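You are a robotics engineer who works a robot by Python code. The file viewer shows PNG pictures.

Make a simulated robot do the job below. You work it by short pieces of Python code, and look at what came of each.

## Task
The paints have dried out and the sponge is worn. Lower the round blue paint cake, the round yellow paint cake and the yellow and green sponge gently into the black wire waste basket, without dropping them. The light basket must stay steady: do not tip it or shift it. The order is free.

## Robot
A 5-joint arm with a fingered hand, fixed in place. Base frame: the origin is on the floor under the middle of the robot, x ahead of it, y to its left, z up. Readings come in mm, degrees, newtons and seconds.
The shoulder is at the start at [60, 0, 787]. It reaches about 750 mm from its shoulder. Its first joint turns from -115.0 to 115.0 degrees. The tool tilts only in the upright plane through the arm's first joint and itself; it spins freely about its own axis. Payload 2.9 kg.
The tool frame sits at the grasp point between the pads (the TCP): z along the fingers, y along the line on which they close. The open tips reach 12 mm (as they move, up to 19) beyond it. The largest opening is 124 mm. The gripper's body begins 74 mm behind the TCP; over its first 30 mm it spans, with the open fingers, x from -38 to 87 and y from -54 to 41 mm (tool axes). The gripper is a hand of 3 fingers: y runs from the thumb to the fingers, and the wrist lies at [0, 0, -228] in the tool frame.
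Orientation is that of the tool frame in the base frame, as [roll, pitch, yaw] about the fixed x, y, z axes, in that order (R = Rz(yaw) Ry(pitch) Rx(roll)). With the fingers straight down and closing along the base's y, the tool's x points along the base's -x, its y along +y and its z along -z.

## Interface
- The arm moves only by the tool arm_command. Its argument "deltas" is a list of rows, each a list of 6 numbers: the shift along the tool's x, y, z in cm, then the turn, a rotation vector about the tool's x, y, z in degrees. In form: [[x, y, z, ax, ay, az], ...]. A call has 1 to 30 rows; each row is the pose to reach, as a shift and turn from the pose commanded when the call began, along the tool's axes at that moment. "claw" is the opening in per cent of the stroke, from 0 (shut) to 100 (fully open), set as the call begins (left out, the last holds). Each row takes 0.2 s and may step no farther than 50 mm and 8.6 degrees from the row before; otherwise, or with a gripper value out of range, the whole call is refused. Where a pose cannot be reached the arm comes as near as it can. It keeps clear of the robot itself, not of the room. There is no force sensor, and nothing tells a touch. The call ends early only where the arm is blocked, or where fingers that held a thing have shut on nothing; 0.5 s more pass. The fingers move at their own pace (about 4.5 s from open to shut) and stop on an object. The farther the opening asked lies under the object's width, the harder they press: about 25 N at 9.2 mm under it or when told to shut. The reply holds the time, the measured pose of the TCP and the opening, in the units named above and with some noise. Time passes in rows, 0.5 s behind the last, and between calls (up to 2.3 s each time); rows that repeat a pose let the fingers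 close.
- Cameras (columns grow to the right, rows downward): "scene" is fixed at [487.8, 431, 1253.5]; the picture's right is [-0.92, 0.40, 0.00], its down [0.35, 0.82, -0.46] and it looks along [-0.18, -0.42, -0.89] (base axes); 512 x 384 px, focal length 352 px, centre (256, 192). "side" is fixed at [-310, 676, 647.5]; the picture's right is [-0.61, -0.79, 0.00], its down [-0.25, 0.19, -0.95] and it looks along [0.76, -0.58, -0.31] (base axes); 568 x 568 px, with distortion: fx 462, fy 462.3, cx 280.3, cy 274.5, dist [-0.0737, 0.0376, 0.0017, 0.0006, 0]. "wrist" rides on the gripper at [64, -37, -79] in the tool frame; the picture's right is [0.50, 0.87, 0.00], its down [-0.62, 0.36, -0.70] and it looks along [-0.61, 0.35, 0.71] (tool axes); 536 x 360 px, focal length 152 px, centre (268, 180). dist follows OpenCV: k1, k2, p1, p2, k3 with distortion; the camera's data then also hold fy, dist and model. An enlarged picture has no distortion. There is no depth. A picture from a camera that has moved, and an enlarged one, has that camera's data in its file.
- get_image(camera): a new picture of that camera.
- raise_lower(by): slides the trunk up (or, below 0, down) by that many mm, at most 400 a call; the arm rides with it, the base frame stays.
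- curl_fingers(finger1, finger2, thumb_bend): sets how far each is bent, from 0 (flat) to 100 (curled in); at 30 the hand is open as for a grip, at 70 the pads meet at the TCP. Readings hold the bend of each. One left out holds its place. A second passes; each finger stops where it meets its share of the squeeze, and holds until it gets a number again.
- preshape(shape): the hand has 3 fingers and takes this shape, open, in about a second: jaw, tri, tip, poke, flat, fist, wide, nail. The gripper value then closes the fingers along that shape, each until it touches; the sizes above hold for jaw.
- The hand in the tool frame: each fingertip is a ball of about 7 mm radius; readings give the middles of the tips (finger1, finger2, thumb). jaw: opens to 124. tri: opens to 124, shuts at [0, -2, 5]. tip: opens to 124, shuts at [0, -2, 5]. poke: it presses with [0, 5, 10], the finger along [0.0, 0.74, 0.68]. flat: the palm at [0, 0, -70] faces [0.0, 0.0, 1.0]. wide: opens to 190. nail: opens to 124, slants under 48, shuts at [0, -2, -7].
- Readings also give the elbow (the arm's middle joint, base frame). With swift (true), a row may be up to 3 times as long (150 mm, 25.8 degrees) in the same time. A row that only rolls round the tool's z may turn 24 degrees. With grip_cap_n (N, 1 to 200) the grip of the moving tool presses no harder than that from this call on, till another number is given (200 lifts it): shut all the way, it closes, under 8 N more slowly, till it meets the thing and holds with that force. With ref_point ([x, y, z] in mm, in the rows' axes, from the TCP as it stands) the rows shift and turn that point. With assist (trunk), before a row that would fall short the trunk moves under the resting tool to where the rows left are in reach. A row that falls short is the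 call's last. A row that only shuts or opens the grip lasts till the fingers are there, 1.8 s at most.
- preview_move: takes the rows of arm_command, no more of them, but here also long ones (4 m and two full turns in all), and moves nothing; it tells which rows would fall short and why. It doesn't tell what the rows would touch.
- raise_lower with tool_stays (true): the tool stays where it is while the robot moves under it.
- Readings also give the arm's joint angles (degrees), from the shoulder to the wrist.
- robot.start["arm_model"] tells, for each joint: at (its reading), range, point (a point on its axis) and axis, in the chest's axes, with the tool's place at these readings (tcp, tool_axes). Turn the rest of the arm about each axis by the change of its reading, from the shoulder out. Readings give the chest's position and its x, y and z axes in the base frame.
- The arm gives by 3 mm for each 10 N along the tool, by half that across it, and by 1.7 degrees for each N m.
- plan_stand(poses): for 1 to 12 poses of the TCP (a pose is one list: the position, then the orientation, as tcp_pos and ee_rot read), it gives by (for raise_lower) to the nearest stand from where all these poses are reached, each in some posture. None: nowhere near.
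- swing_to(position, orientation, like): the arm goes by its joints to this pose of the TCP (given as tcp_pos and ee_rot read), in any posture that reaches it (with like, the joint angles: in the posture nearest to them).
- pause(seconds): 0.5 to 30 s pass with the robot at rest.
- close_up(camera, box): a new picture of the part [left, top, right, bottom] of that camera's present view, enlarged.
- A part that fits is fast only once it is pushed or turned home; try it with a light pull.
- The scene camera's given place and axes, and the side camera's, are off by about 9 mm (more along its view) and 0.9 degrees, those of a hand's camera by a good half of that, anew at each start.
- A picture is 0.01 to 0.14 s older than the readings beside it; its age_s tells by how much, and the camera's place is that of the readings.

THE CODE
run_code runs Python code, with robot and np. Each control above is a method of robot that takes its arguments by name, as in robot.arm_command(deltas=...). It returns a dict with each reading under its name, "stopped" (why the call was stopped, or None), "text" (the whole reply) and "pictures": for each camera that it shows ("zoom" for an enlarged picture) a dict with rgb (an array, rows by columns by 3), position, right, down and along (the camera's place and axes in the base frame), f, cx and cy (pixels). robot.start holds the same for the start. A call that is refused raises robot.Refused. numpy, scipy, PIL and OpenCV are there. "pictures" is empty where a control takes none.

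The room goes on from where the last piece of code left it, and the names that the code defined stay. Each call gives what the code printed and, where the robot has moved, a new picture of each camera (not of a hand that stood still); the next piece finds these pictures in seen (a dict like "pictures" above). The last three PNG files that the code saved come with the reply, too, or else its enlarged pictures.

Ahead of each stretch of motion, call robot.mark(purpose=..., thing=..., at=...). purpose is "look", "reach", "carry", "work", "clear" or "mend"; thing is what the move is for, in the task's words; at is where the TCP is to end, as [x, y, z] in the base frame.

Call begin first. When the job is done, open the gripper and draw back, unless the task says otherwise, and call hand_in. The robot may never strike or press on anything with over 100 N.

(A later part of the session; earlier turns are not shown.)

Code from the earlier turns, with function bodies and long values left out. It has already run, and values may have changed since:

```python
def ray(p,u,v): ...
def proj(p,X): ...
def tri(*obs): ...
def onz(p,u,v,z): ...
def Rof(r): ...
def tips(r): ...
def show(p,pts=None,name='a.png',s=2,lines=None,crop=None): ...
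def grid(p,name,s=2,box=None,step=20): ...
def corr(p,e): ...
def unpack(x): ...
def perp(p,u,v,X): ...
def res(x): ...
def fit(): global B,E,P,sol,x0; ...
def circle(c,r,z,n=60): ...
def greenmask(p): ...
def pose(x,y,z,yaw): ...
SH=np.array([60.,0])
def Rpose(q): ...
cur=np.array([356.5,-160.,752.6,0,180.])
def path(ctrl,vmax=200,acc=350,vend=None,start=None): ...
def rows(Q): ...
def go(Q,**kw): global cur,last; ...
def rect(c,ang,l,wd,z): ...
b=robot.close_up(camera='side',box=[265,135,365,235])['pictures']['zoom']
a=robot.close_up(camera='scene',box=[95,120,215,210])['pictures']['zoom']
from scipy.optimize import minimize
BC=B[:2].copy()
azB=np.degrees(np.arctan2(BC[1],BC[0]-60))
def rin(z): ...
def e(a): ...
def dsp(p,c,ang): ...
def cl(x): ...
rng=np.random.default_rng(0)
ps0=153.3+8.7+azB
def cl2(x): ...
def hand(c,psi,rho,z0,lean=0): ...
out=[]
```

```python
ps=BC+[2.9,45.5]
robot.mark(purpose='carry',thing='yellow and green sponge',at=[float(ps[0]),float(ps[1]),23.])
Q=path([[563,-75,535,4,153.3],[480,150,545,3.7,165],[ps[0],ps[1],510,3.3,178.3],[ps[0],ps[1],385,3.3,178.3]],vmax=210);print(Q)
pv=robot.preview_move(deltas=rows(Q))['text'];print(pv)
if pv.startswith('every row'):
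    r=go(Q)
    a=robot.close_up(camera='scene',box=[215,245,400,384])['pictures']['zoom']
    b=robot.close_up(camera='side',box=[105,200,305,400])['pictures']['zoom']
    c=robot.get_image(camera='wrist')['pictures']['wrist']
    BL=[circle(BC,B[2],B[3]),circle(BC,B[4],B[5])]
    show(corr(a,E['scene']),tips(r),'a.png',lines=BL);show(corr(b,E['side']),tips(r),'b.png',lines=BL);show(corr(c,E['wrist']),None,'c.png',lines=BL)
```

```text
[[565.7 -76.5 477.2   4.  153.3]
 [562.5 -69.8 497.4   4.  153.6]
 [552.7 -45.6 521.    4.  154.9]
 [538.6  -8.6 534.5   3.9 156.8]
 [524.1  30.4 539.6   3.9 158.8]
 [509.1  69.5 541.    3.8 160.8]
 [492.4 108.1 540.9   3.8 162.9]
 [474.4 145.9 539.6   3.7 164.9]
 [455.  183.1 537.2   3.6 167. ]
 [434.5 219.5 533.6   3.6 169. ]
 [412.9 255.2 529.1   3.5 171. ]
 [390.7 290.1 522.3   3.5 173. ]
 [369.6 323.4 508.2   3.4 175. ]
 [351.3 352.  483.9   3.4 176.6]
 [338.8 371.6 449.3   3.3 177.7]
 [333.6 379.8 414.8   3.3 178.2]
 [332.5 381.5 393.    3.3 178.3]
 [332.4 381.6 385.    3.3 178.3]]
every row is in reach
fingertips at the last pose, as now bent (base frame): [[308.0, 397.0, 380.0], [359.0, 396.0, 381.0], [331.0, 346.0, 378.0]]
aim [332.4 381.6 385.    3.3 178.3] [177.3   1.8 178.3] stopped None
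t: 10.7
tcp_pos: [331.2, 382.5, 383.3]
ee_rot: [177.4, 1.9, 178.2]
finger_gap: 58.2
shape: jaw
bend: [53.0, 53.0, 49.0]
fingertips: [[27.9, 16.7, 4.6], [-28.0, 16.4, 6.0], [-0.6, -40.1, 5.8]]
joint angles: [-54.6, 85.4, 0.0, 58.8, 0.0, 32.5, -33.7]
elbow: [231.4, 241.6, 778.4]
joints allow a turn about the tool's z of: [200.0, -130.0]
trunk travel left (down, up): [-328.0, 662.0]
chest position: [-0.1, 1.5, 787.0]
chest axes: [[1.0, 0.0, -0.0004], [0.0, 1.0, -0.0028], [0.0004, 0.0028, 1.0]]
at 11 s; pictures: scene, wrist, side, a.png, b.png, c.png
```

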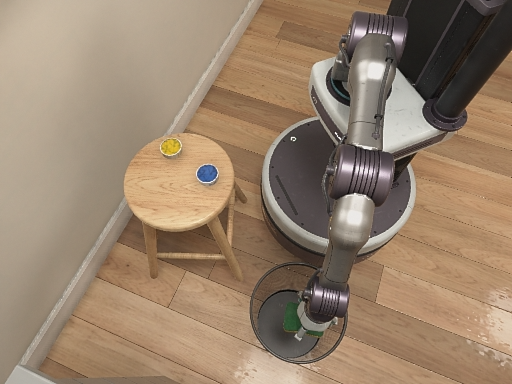

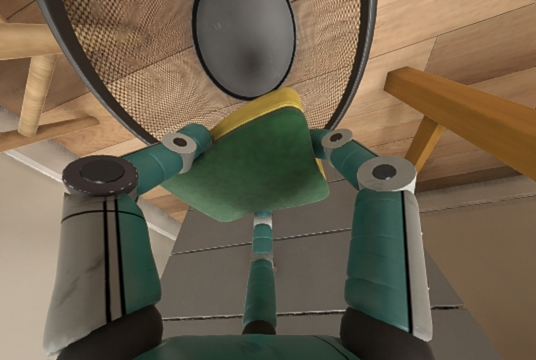

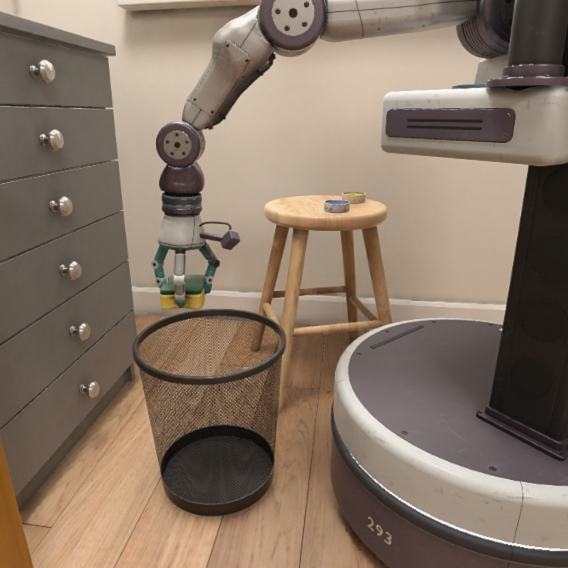

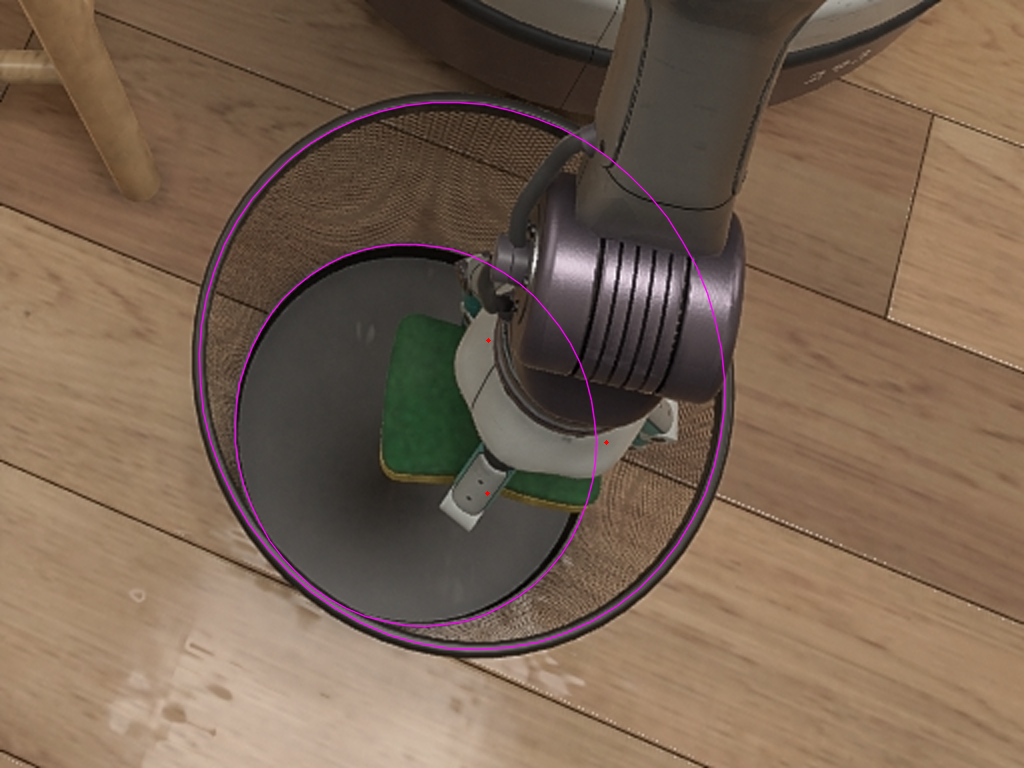

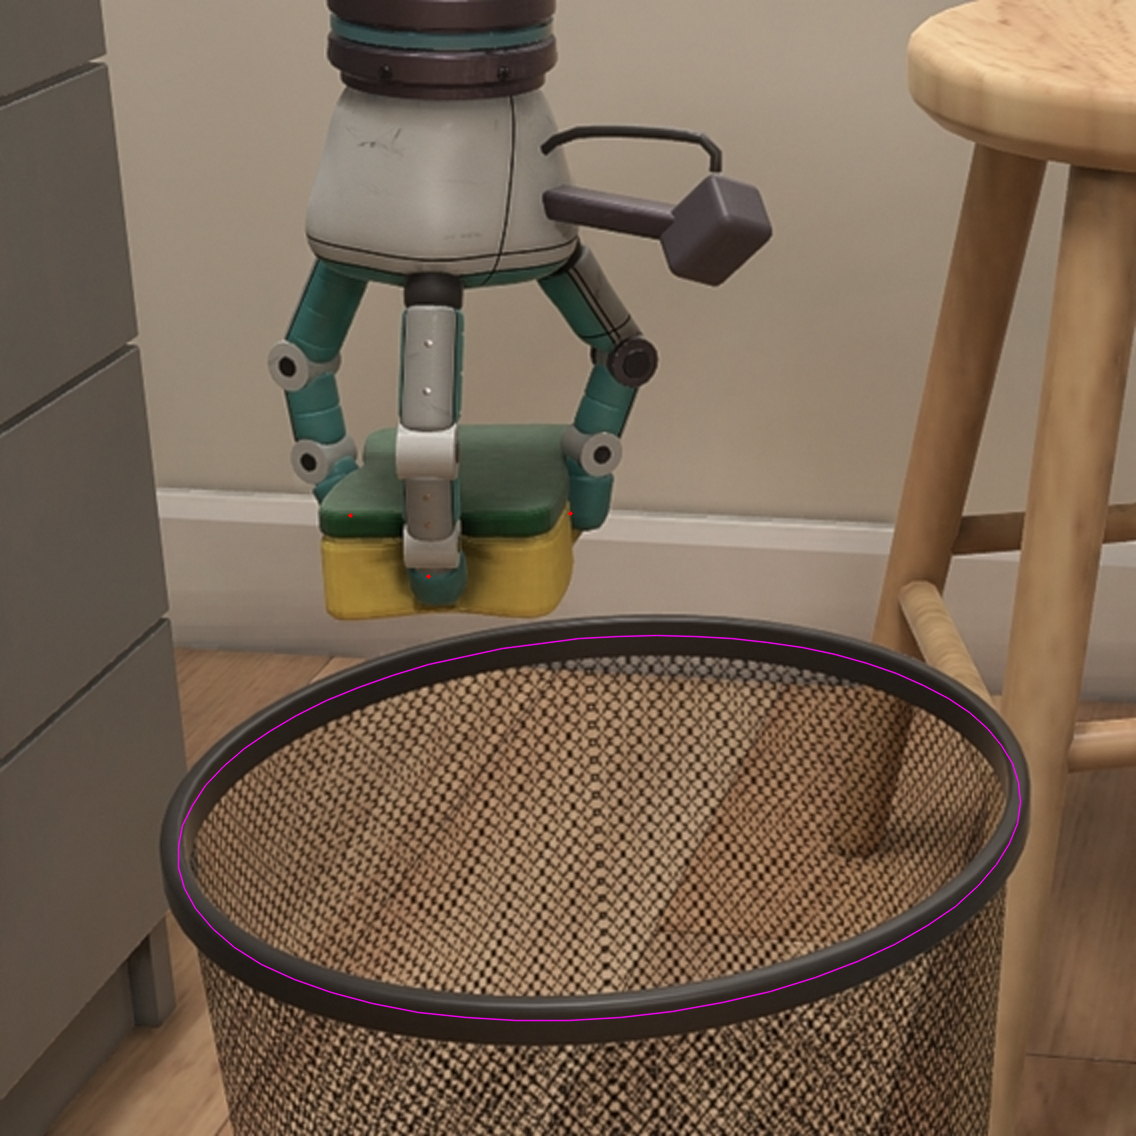

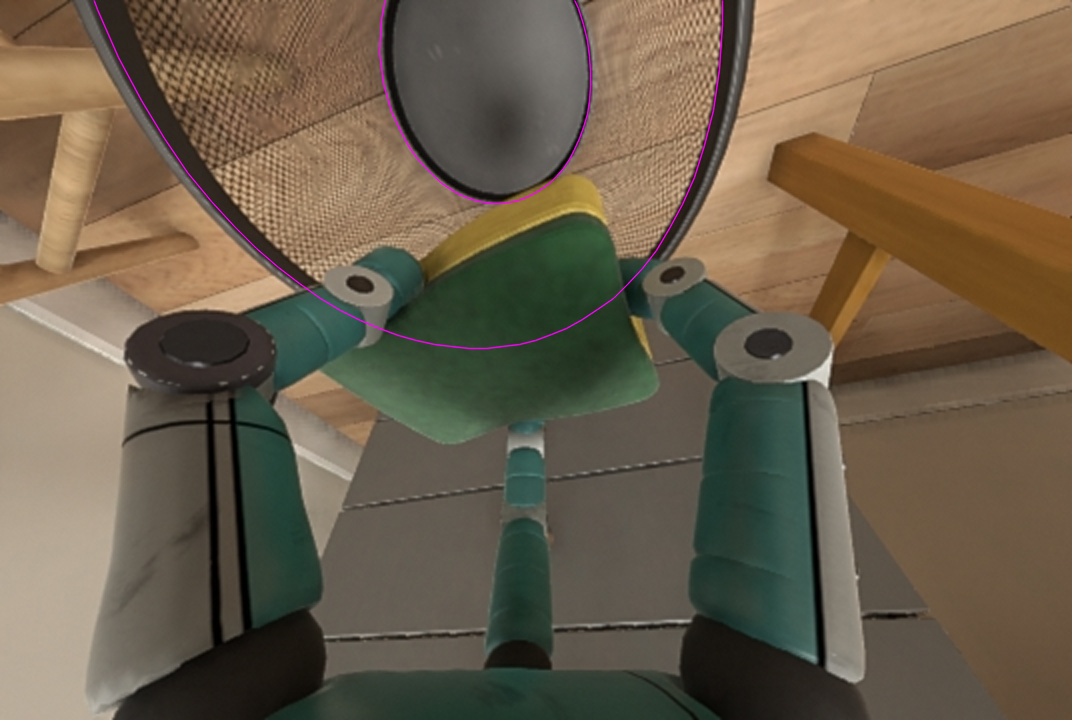

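```python
r=robot.raise_lower(by=-300);print(r['stopped'],r['text']);cur[2]-=300
def look_basket(r,extra=[]):
    global a,b,c
    a=robot.close_up(camera='scene',box=[225,255,375,368])['pictures']['zoom']
    b=robot.close_up(camera='side',box=[100,295,325,520])['pictures']['zoom']
    c=robot.get_image(camera='wrist')['pictures']['wrist']
    show(corr(a,E['scene']),tips(r),'a.png',lines=BL+extra);show(corr(b,E['side']),tips(r),'b.png',lines=BL+extra);show(corr(c,E['wrist']),None,'c.png',lines=BL[1:]+[circle(BC,103.7,4.5)]+extra)
look_basket(r)
```

```text
None t: 14.9
tcp_pos: [331.0, 381.1, 84.9]
ee_rot: [177.4, 1.9, 178.2]
finger_gap: 58.2
shape: jaw
bend: [53.0, 53.0, 49.0]
fingertips: [[27.9, 16.7, 4.6], [-28.0, 16.4, 6.0], [-0.6, -40.1, 5.8]]
joint angles: [-54.6, 85.8, 0.0, 58.4, 0.0, 32.5, -33.7]
elbow: [231.8, 238.9, 477.4]
trunk travel left (down, up): [-28.0, 962.0]
chest position: [0.6, 2.5, 489.7]
chest axes: [[1.0, 0.0, -0.0004], [0.0, 1.0, -0.0028], [0.0004, 0.0028, 1.0]]
at 15 s; pictures: scene, wrist, side, a.png, b.png, c.png
```

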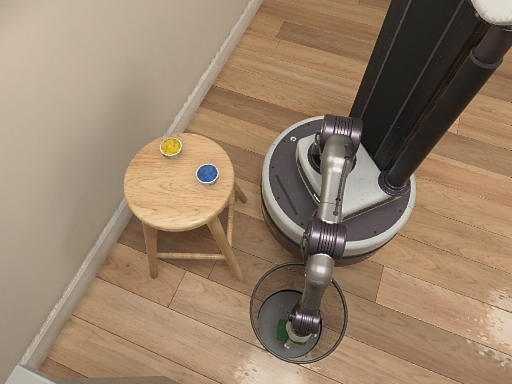

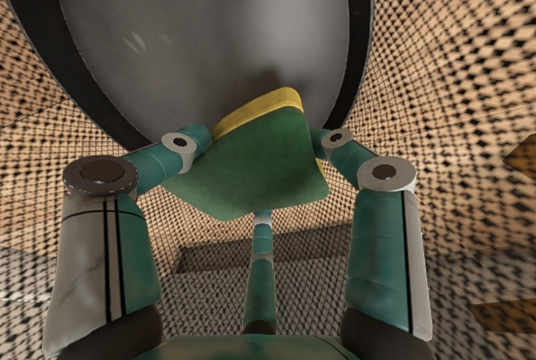

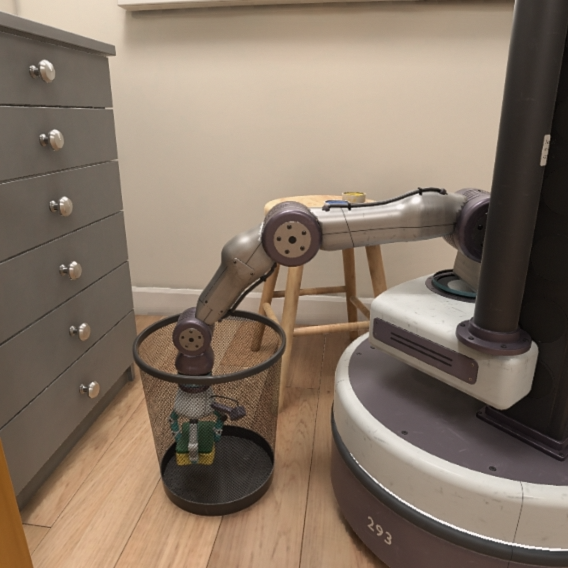

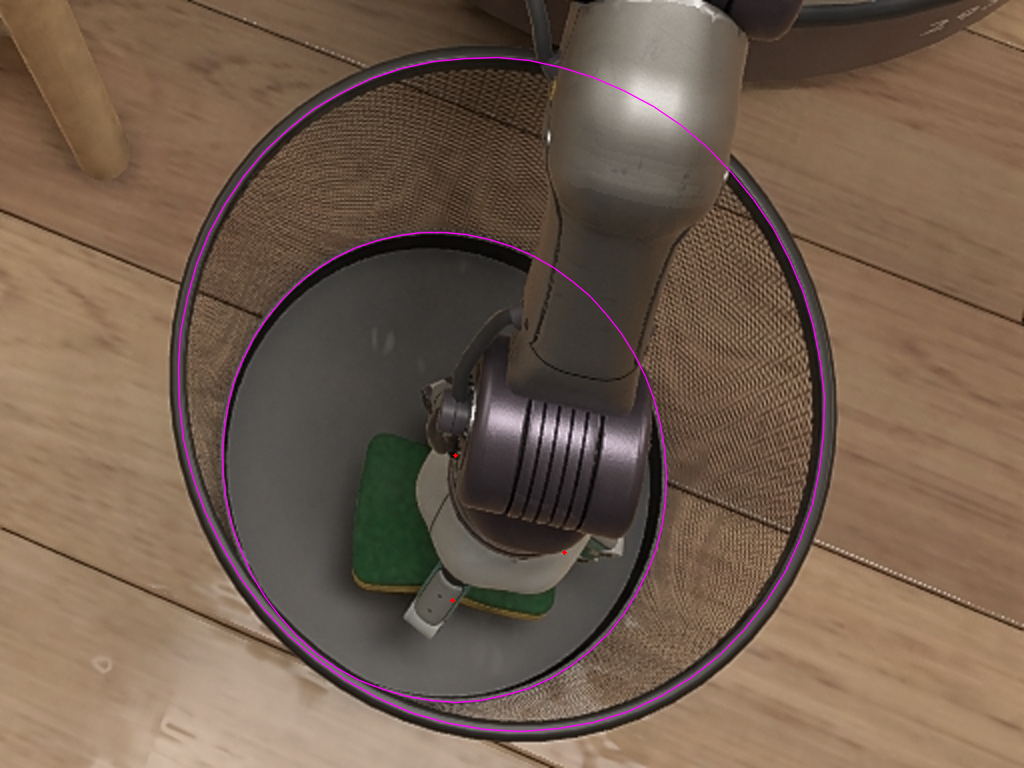

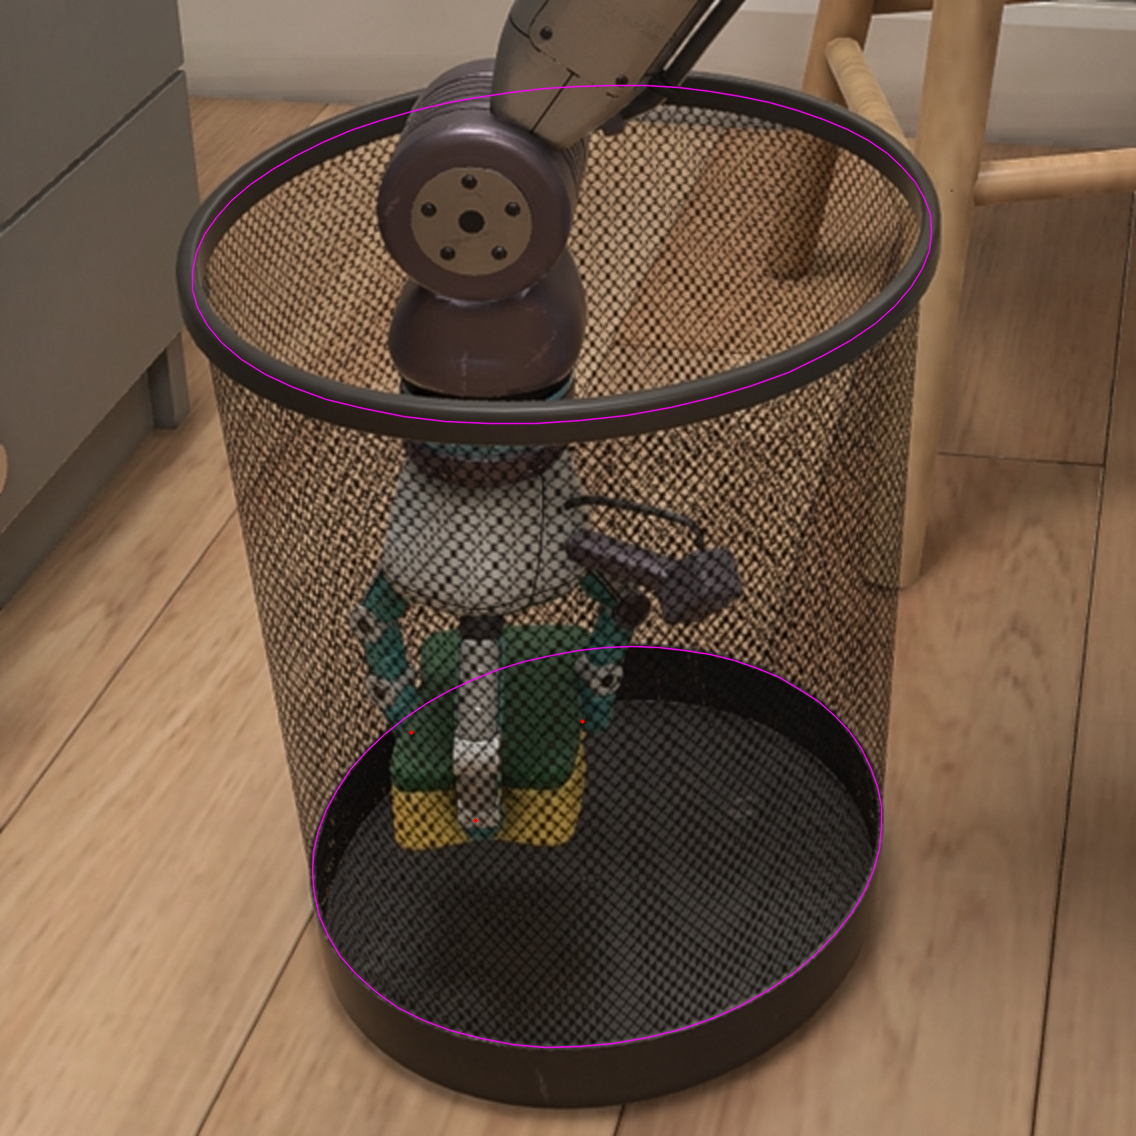

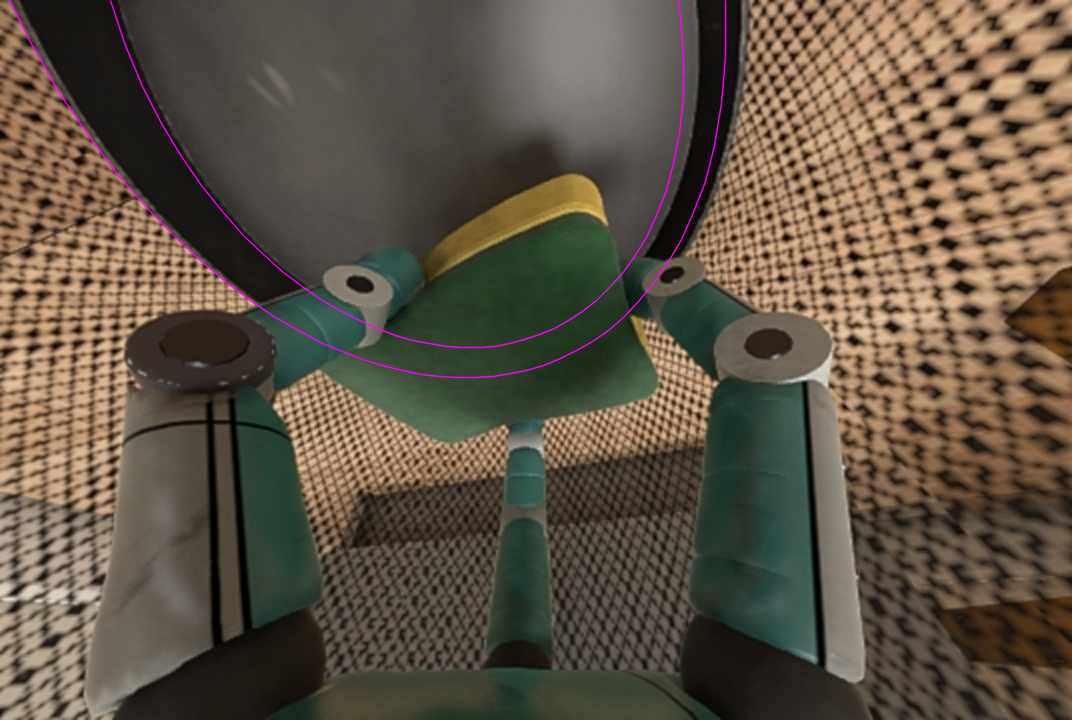

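```python
Q=path([[ps[0],ps[1],22.5,3.3,178.3]],vmax=80,acc=200,vend=(8,25));print(Q[:,2])
pv=robot.preview_move(deltas=rows(Q))['text'];print(pv)
if pv.startswith('every row'):
    r=go(Q);look_basket(r,[rect(ps-9.5*e(148.3),148.3,95,64,4.5)])
```

```text
[81.1 69.8 54.4 39.5 30.7 25.9 22.5]
every row is in reach
fingertips at the last pose, as now bent (base frame): [[304.0, 400.0, 17.0], [360.0, 397.0, 17.0], [331.0, 342.0, 15.0]]
aim [332.4 381.6  22.5   3.3 178.3] [177.3   1.8 178.3] stopped None
t: 16.7
tcp_pos: [331.7, 380.9, 22.8]
ee_rot: [177.4, 1.9, 178.2]
finger_gap: 58.2
shape: jaw
bend: [53.0, 53.0, 49.0]
fingertips: [[27.9, 16.7, 4.6], [-28.0, 16.4, 6.0], [-0.6, -40.1, 5.8]]
joint angles: [-54.7, 100.7, 0.0, 38.7, 0.0, 37.4, -33.6]
elbow: [222.3, 231.2, 401.0]
joints allow a turn about the tool's z of: [200.0, -130.0]
trunk travel left (down, up): [-28.0, 962.0]
chest position: [-0.0, 2.2, 488.3]
chest axes: [[1.0, 0.0, -0.0001], [0.0, 1.0, -0.0025], [0.0001, 0.0025, 1.0]]
at 17 s; pictures: scene, wrist, side, a.png, b.png, c.png
```

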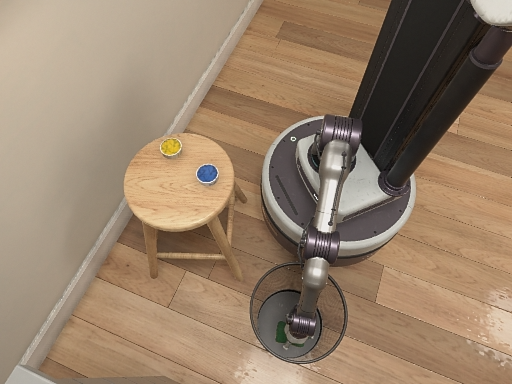

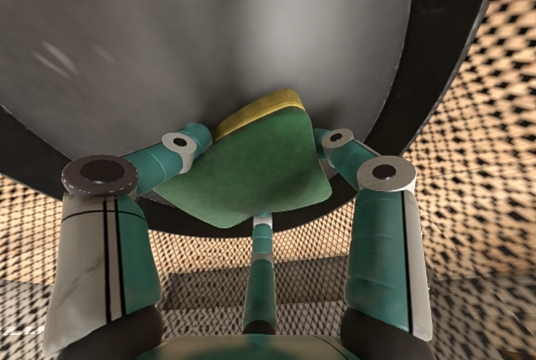

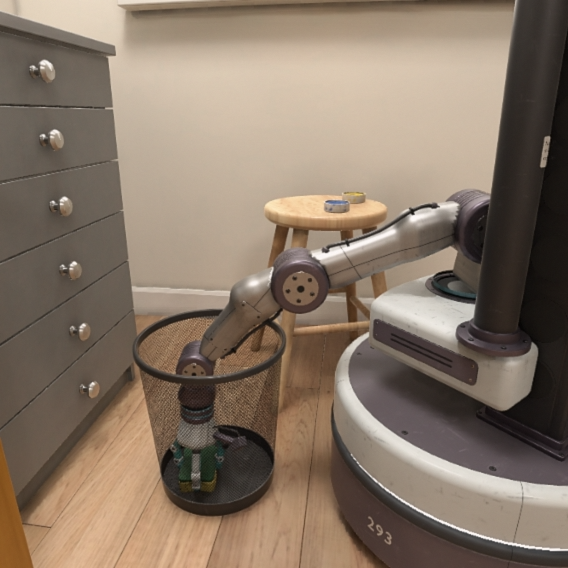

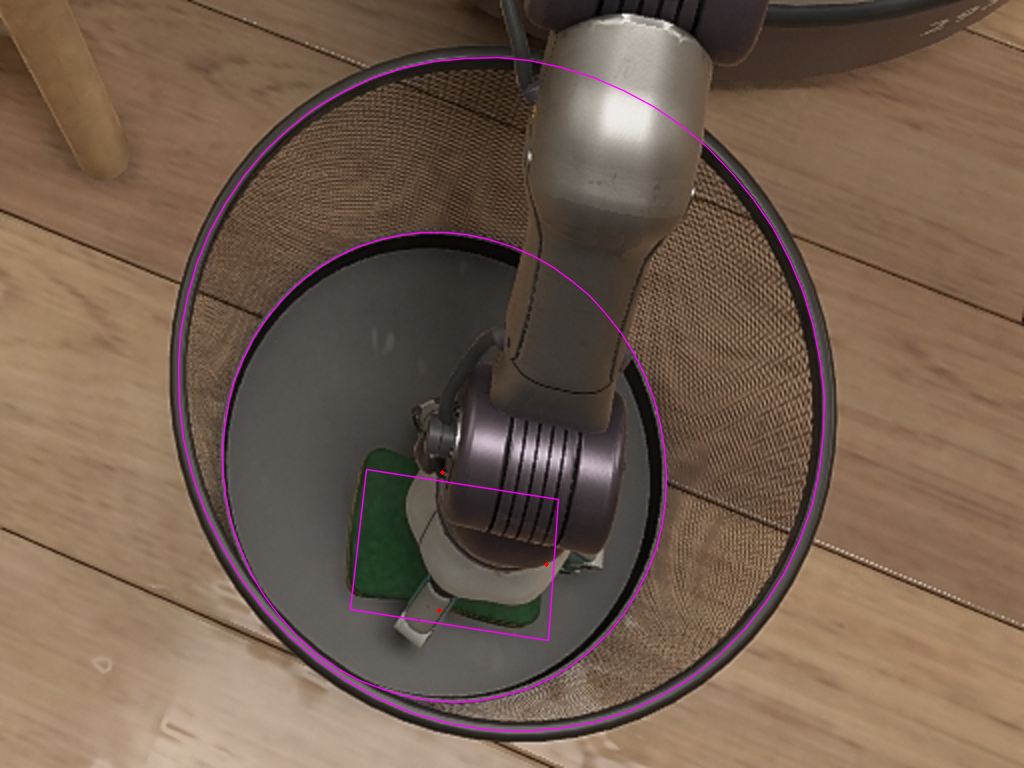

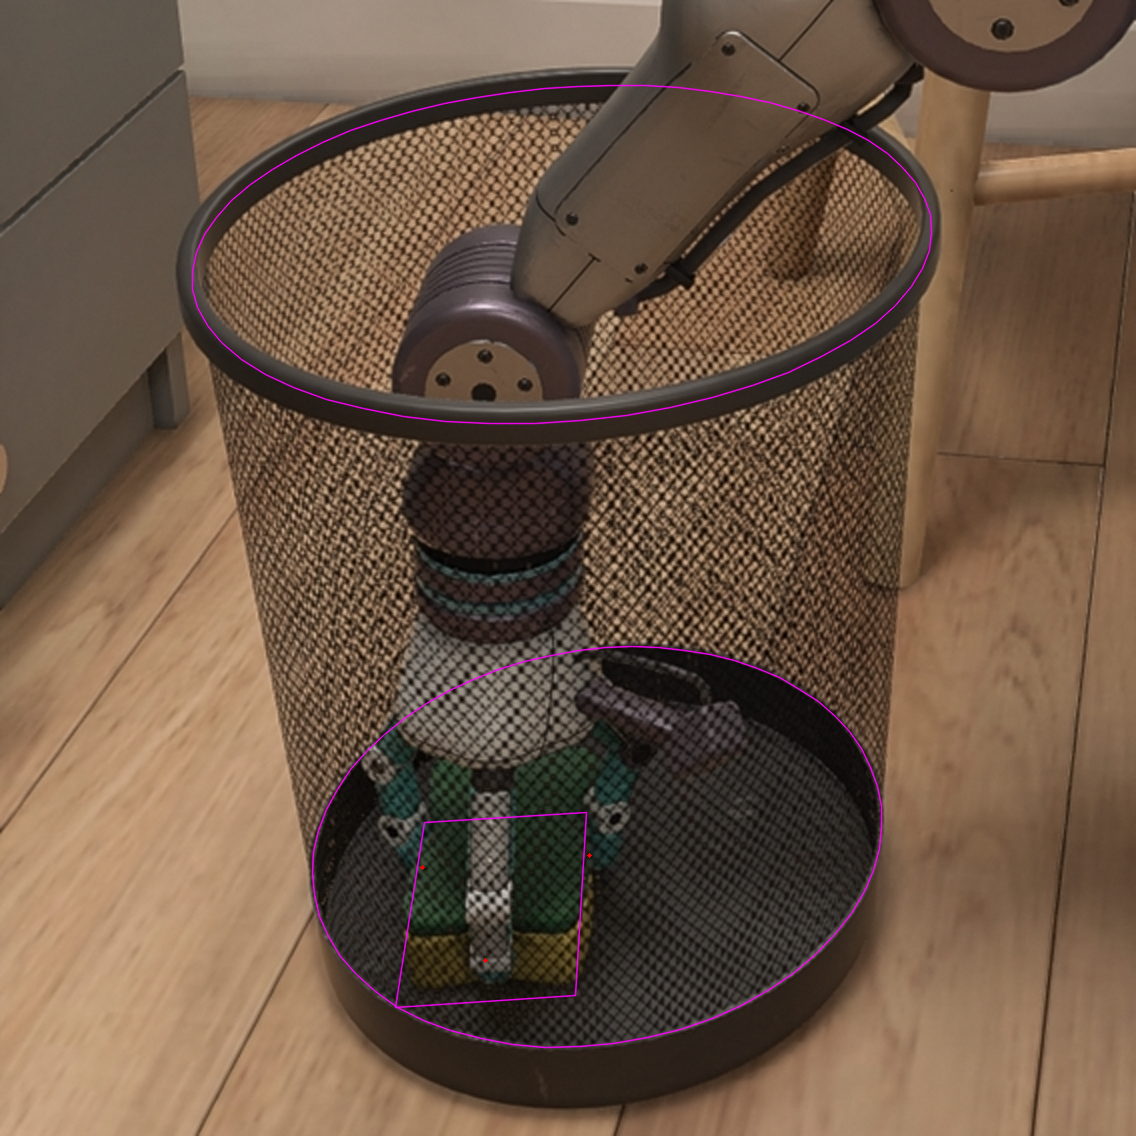

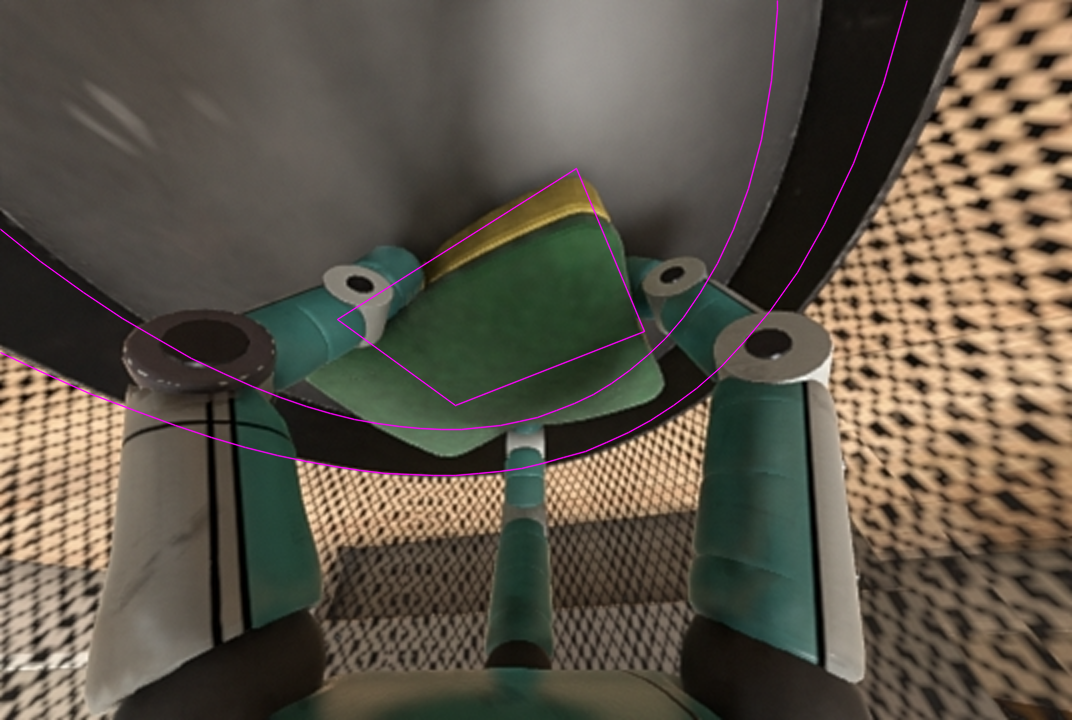

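```python
robot.mark(purpose='clear',thing='yellow and green sponge',at=[float(ps[0]),float(ps[1]),22.5])
r=go(np.array([cur]),claw=70);look_basket(r,[rect(ps-9.5*e(148.3),148.3,95,64,z) for z in(4.5,35.5)]);rel1=(r,a,b,c)
```

```text
aim [332.4 381.6  22.5   3.3 178.3] [177.3   1.8 178.3] stopped None
t: 17.9
tcp_pos: [329.9, 382.0, 21.2]
ee_rot: [177.4, 1.9, 178.2]
finger_gap: 87.7
shape: jaw
bend: [42.0, 42.0, 42.0]
fingertips: [[44.5, 24.8, 5.4], [-44.8, 24.9, 5.5], [1.1, -49.9, 5.0]]
joint angles: [-54.7, 100.8, 0.0, 38.6, 0.0, 37.3, -33.6]
elbow: [221.6, 229.5, 399.4]
joints allow a turn about the tool's z of: [200.0, -130.0]
trunk travel left (down, up): [-28.0, 962.0]
chest position: [0.2, 2.3, 488.2]
chest axes: [[1.0, 0.0, -0.0004], [0.0, 1.0, -0.0028], [0.0004, 0.0028, 1.0]]
at 18 s; pictures: scene, wrist, side, a.png, b.png, c.png
```

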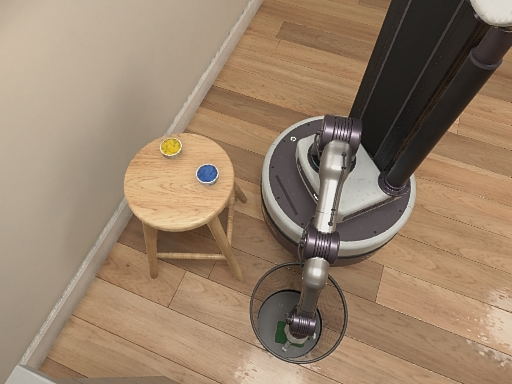

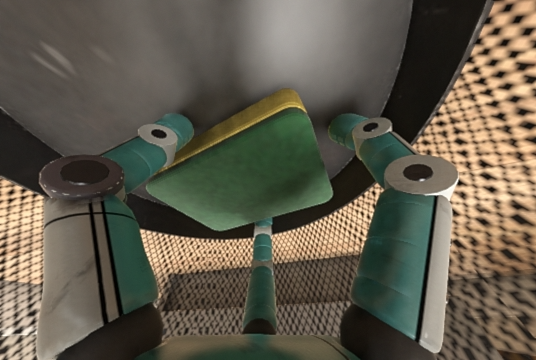

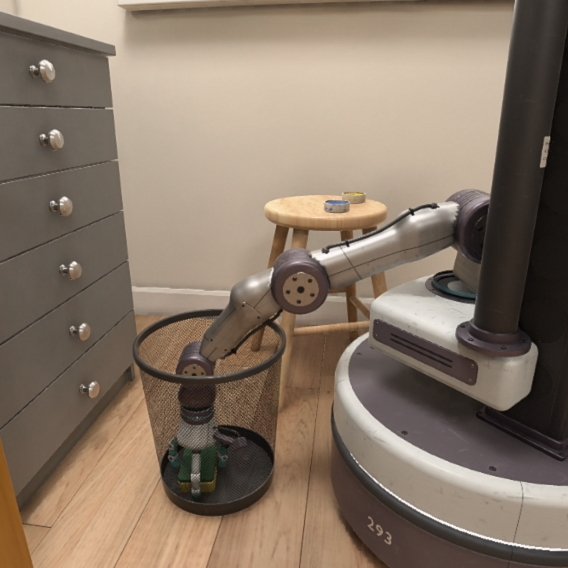

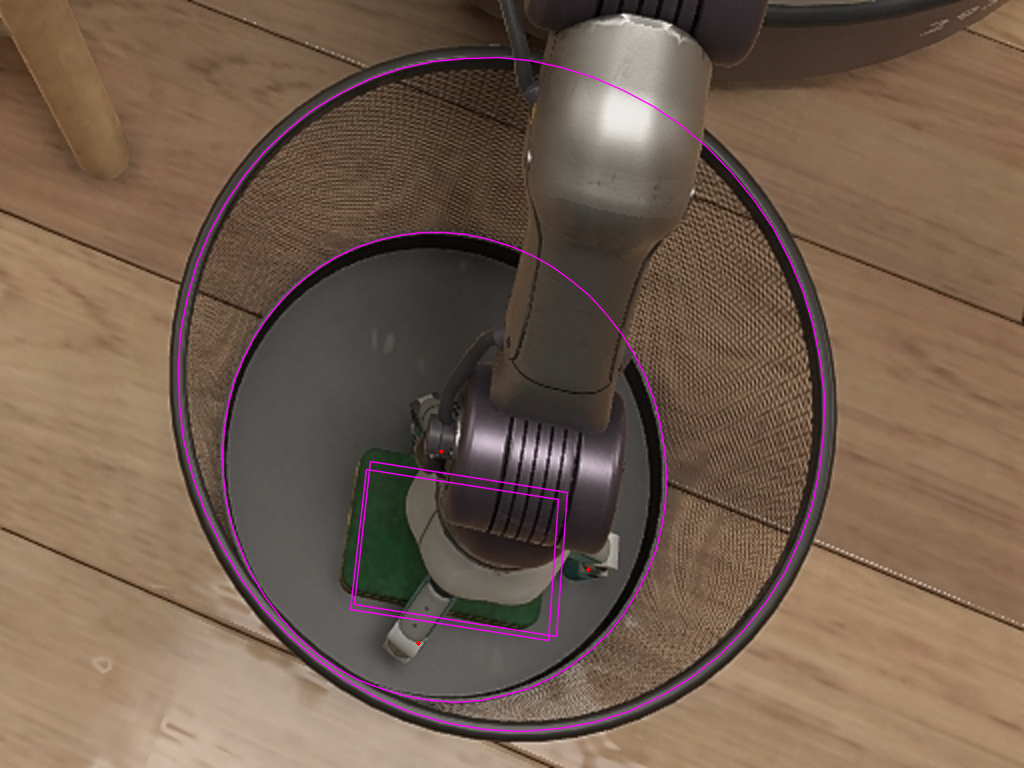

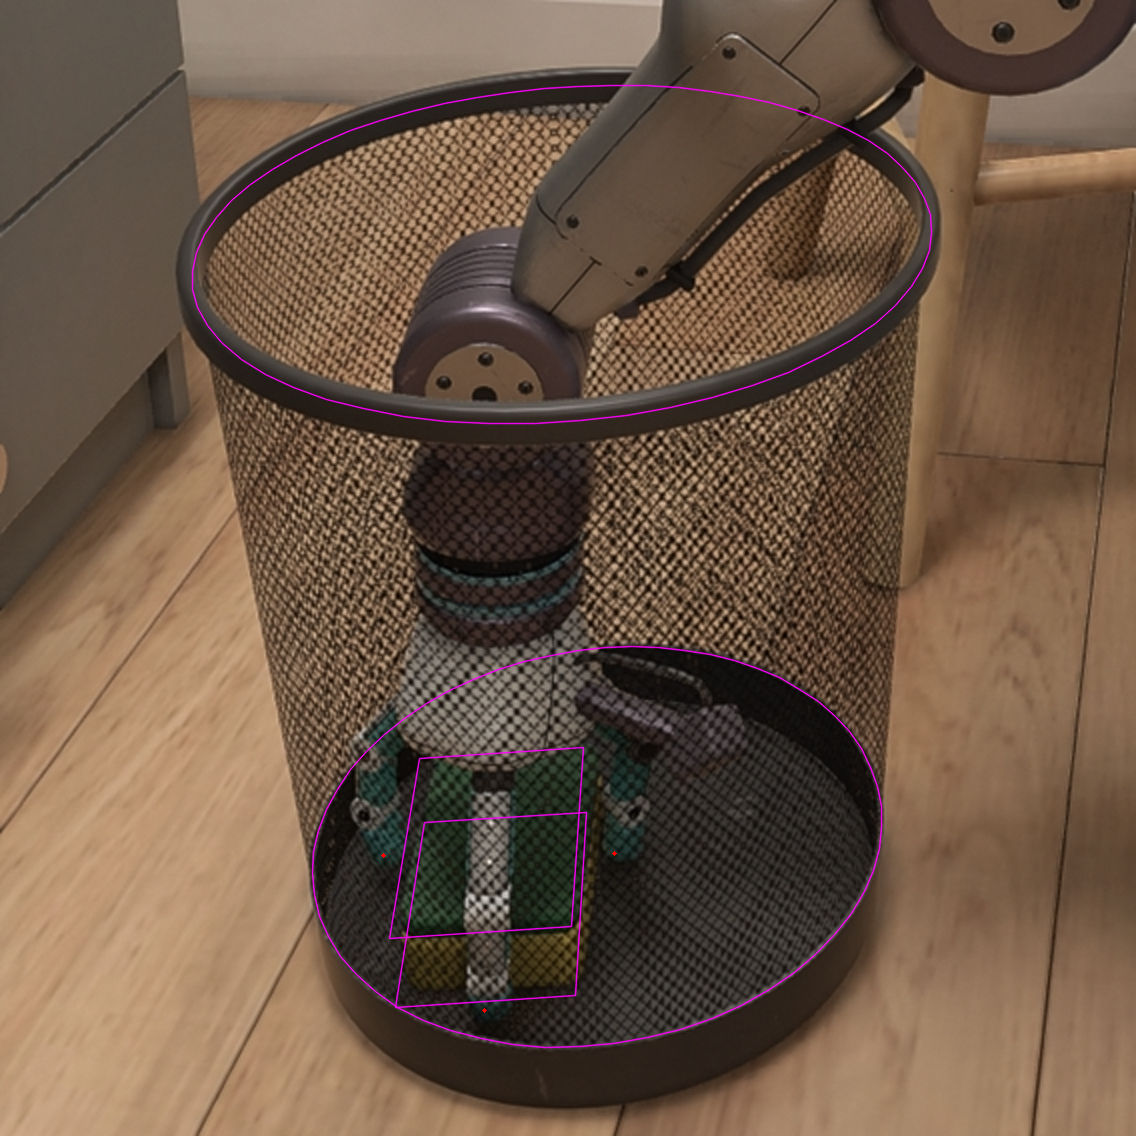

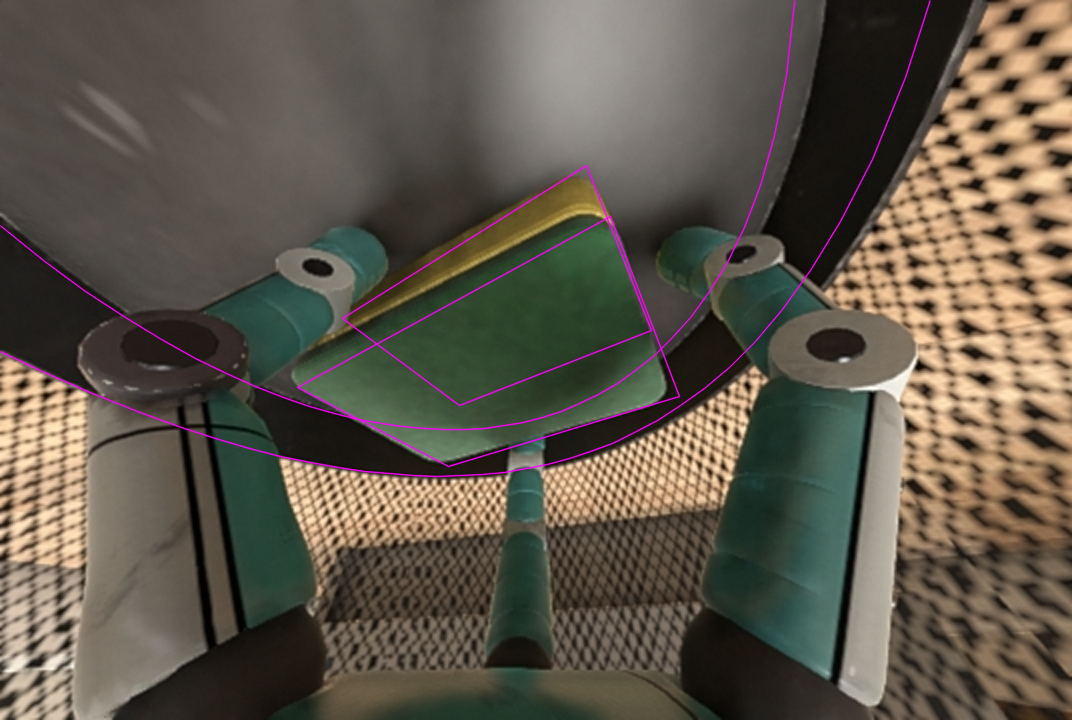

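```python
def safe_go(Q,**kw):
    pv=robot.preview_move(deltas=rows(Q))['text']
    assert pv.startswith('every row'),pv
    r=go(Q,**kw);assert r['stopped'] is None,r['stopped'];return r
gb=P['blue'][:2]+[0.5,-0.3]
Q1=path([[ps[0],ps[1]-1,110,3,178.3],[332,360,340,0,176]],vmax=200,acc=300)
Q2=path([[342,325,510,0,173],[400,120,530,0,165],[gb[0],gb[1],535,0,160],[gb[0],gb[1],490,0,160],[gb[0],gb[1],465.5,0,160]],vmax=210,vend=(20,60),start=Q1[-1]);print(Q2)
pv=robot.preview_move(deltas=rows(np.vstack([Q1[::3],Q2])))['text'];print(pv)
assert pv.startswith('every row')
robot.mark(purpose='clear',thing='yellow and green sponge',at=[332,360,340])
r=safe_go(Q1);Wup=robot.get_image(camera='wrist')['pictures']['wrist']
robot.mark(purpose='reach',thing='round blue paint cake',at=[float(gb[0]),float(gb[1]),465.5])
r=safe_go(Q2)
def look_stool(r,extra=[]):
    global a,b,c
    a=robot.close_up(camera='scene',box=[130,110,260,208])['pictures']['zoom']
    b=robot.close_up(camera='side',box=[295,140,395,240])['pictures']['zoom']
    c=robot.get_image(camera='wrist')['pictures']['wrist']
    show(corr(a,E['scene']),tips(r),'a.png',lines=extra);show(corr(b,E['side']),tips(r),'b.png');show(corr(c,E['wrist']),None,'c.png',lines=extra)
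look_stool(r,[circle(P['blue'],29,469.5)])
```

```text
[[332.5 358.4 347.7   0.  175.9]
 [333.9 353.5 368.    0.  175.5]
 [336.6 343.7 400.4   0.  174.8]
 [341.1 328.1 437.6   0.  173.8]
 [347.1 306.9 471.6   0.  172.7]
 [355.2 278.5 499.2   0.  171.3]
 [365.1 243.2 516.2   0.  169.8]
 [376.  204.5 521.7   0.  168.3]
 [386.3 165.4 525.1   0.  166.8]
 [395.8 126.1 528.1   0.  165.4]
 [404.4  86.5 530.5   0.  164. ]
 [411.8  46.6 532.2   0.  162.7]
 [418.2   6.5 532.4   0.  161.5]
 [424.4 -32.  525.3   0.  160.3]
 [426.  -42.2 500.5   0.  160. ]
 [426.  -42.2 484.    0.  160. ]
 [426.  -42.2 472.4   0.  160. ]
 [426.  -42.2 465.5   0.  160. ]]
every row is in reach
fingertips at the last pose, as now bent (base frame): [[393.0, -4.0, 460.0], [475.0, -34.0, 460.0], [409.0, -89.0, 460.0]]
aim [332. 360. 340.   0. 176.] [180.   0. 176.] stopped None
t: 20.8
tcp_pos: [331.1, 358.8, 339.3]
ee_rot: [-180.0, 0.0, 175.9]
finger_gap: 87.9
shape: jaw
bend: [42.0, 42.0, 42.0]
fingertips: [[44.5, 24.8, 5.4], [-44.8, 24.9, 5.5], [1.1, -49.9, 5.0]]
joint angles: [-53.0, 47.8, 0.0, 74.2, 0.0, 57.9, -33.0]
elbow: [206.3, 192.9, 663.5]
joints allow a turn about the tool's z of: [200.0, -140.0]
trunk travel left (down, up): [-28.0, 962.0]
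chest position: [0.1, 2.3, 488.2]
chest axes: [[1.0, 0.0, -0.0003], [0.0, 1.0, -0.0026], [0.0003, 0.0026, 1.0]]
aim [426.  -42.2 465.5   0.  160. ] [180.   0. 160.] stopped None
t: 24.7
tcp_pos: [424.3, -42.0, 465.4]
ee_rot: [-179.9, -0.1, 160.2]
finger_gap: 87.9
shape: jaw
bend: [42.0, 42.0, 42.0]
fingertips: [[44.5, 24.8, 5.4], [-44.8, 24.9, 5.5], [1.1, -49.9, 5.0]]
joint angles: [6.6, 23.0, 0.0, 88.5, 0.0, 68.5, -76.9]
elbow: [200.8, -18.9, 747.4]
joints allow a turn about the tool's z of: [240.0, -90.0]
trunk travel left (down, up): [-28.0, 962.0]
chest position: [-0.3, -0.2, 487.9]
chest axes: [[1.0, 0.0, -0.0005], [0.0, 1.0, -0.0009], [0.0005, 0.0009, 1.0]]
at 25 s; pictures: scene, wrist, side, a.png, b.png, c.png
```

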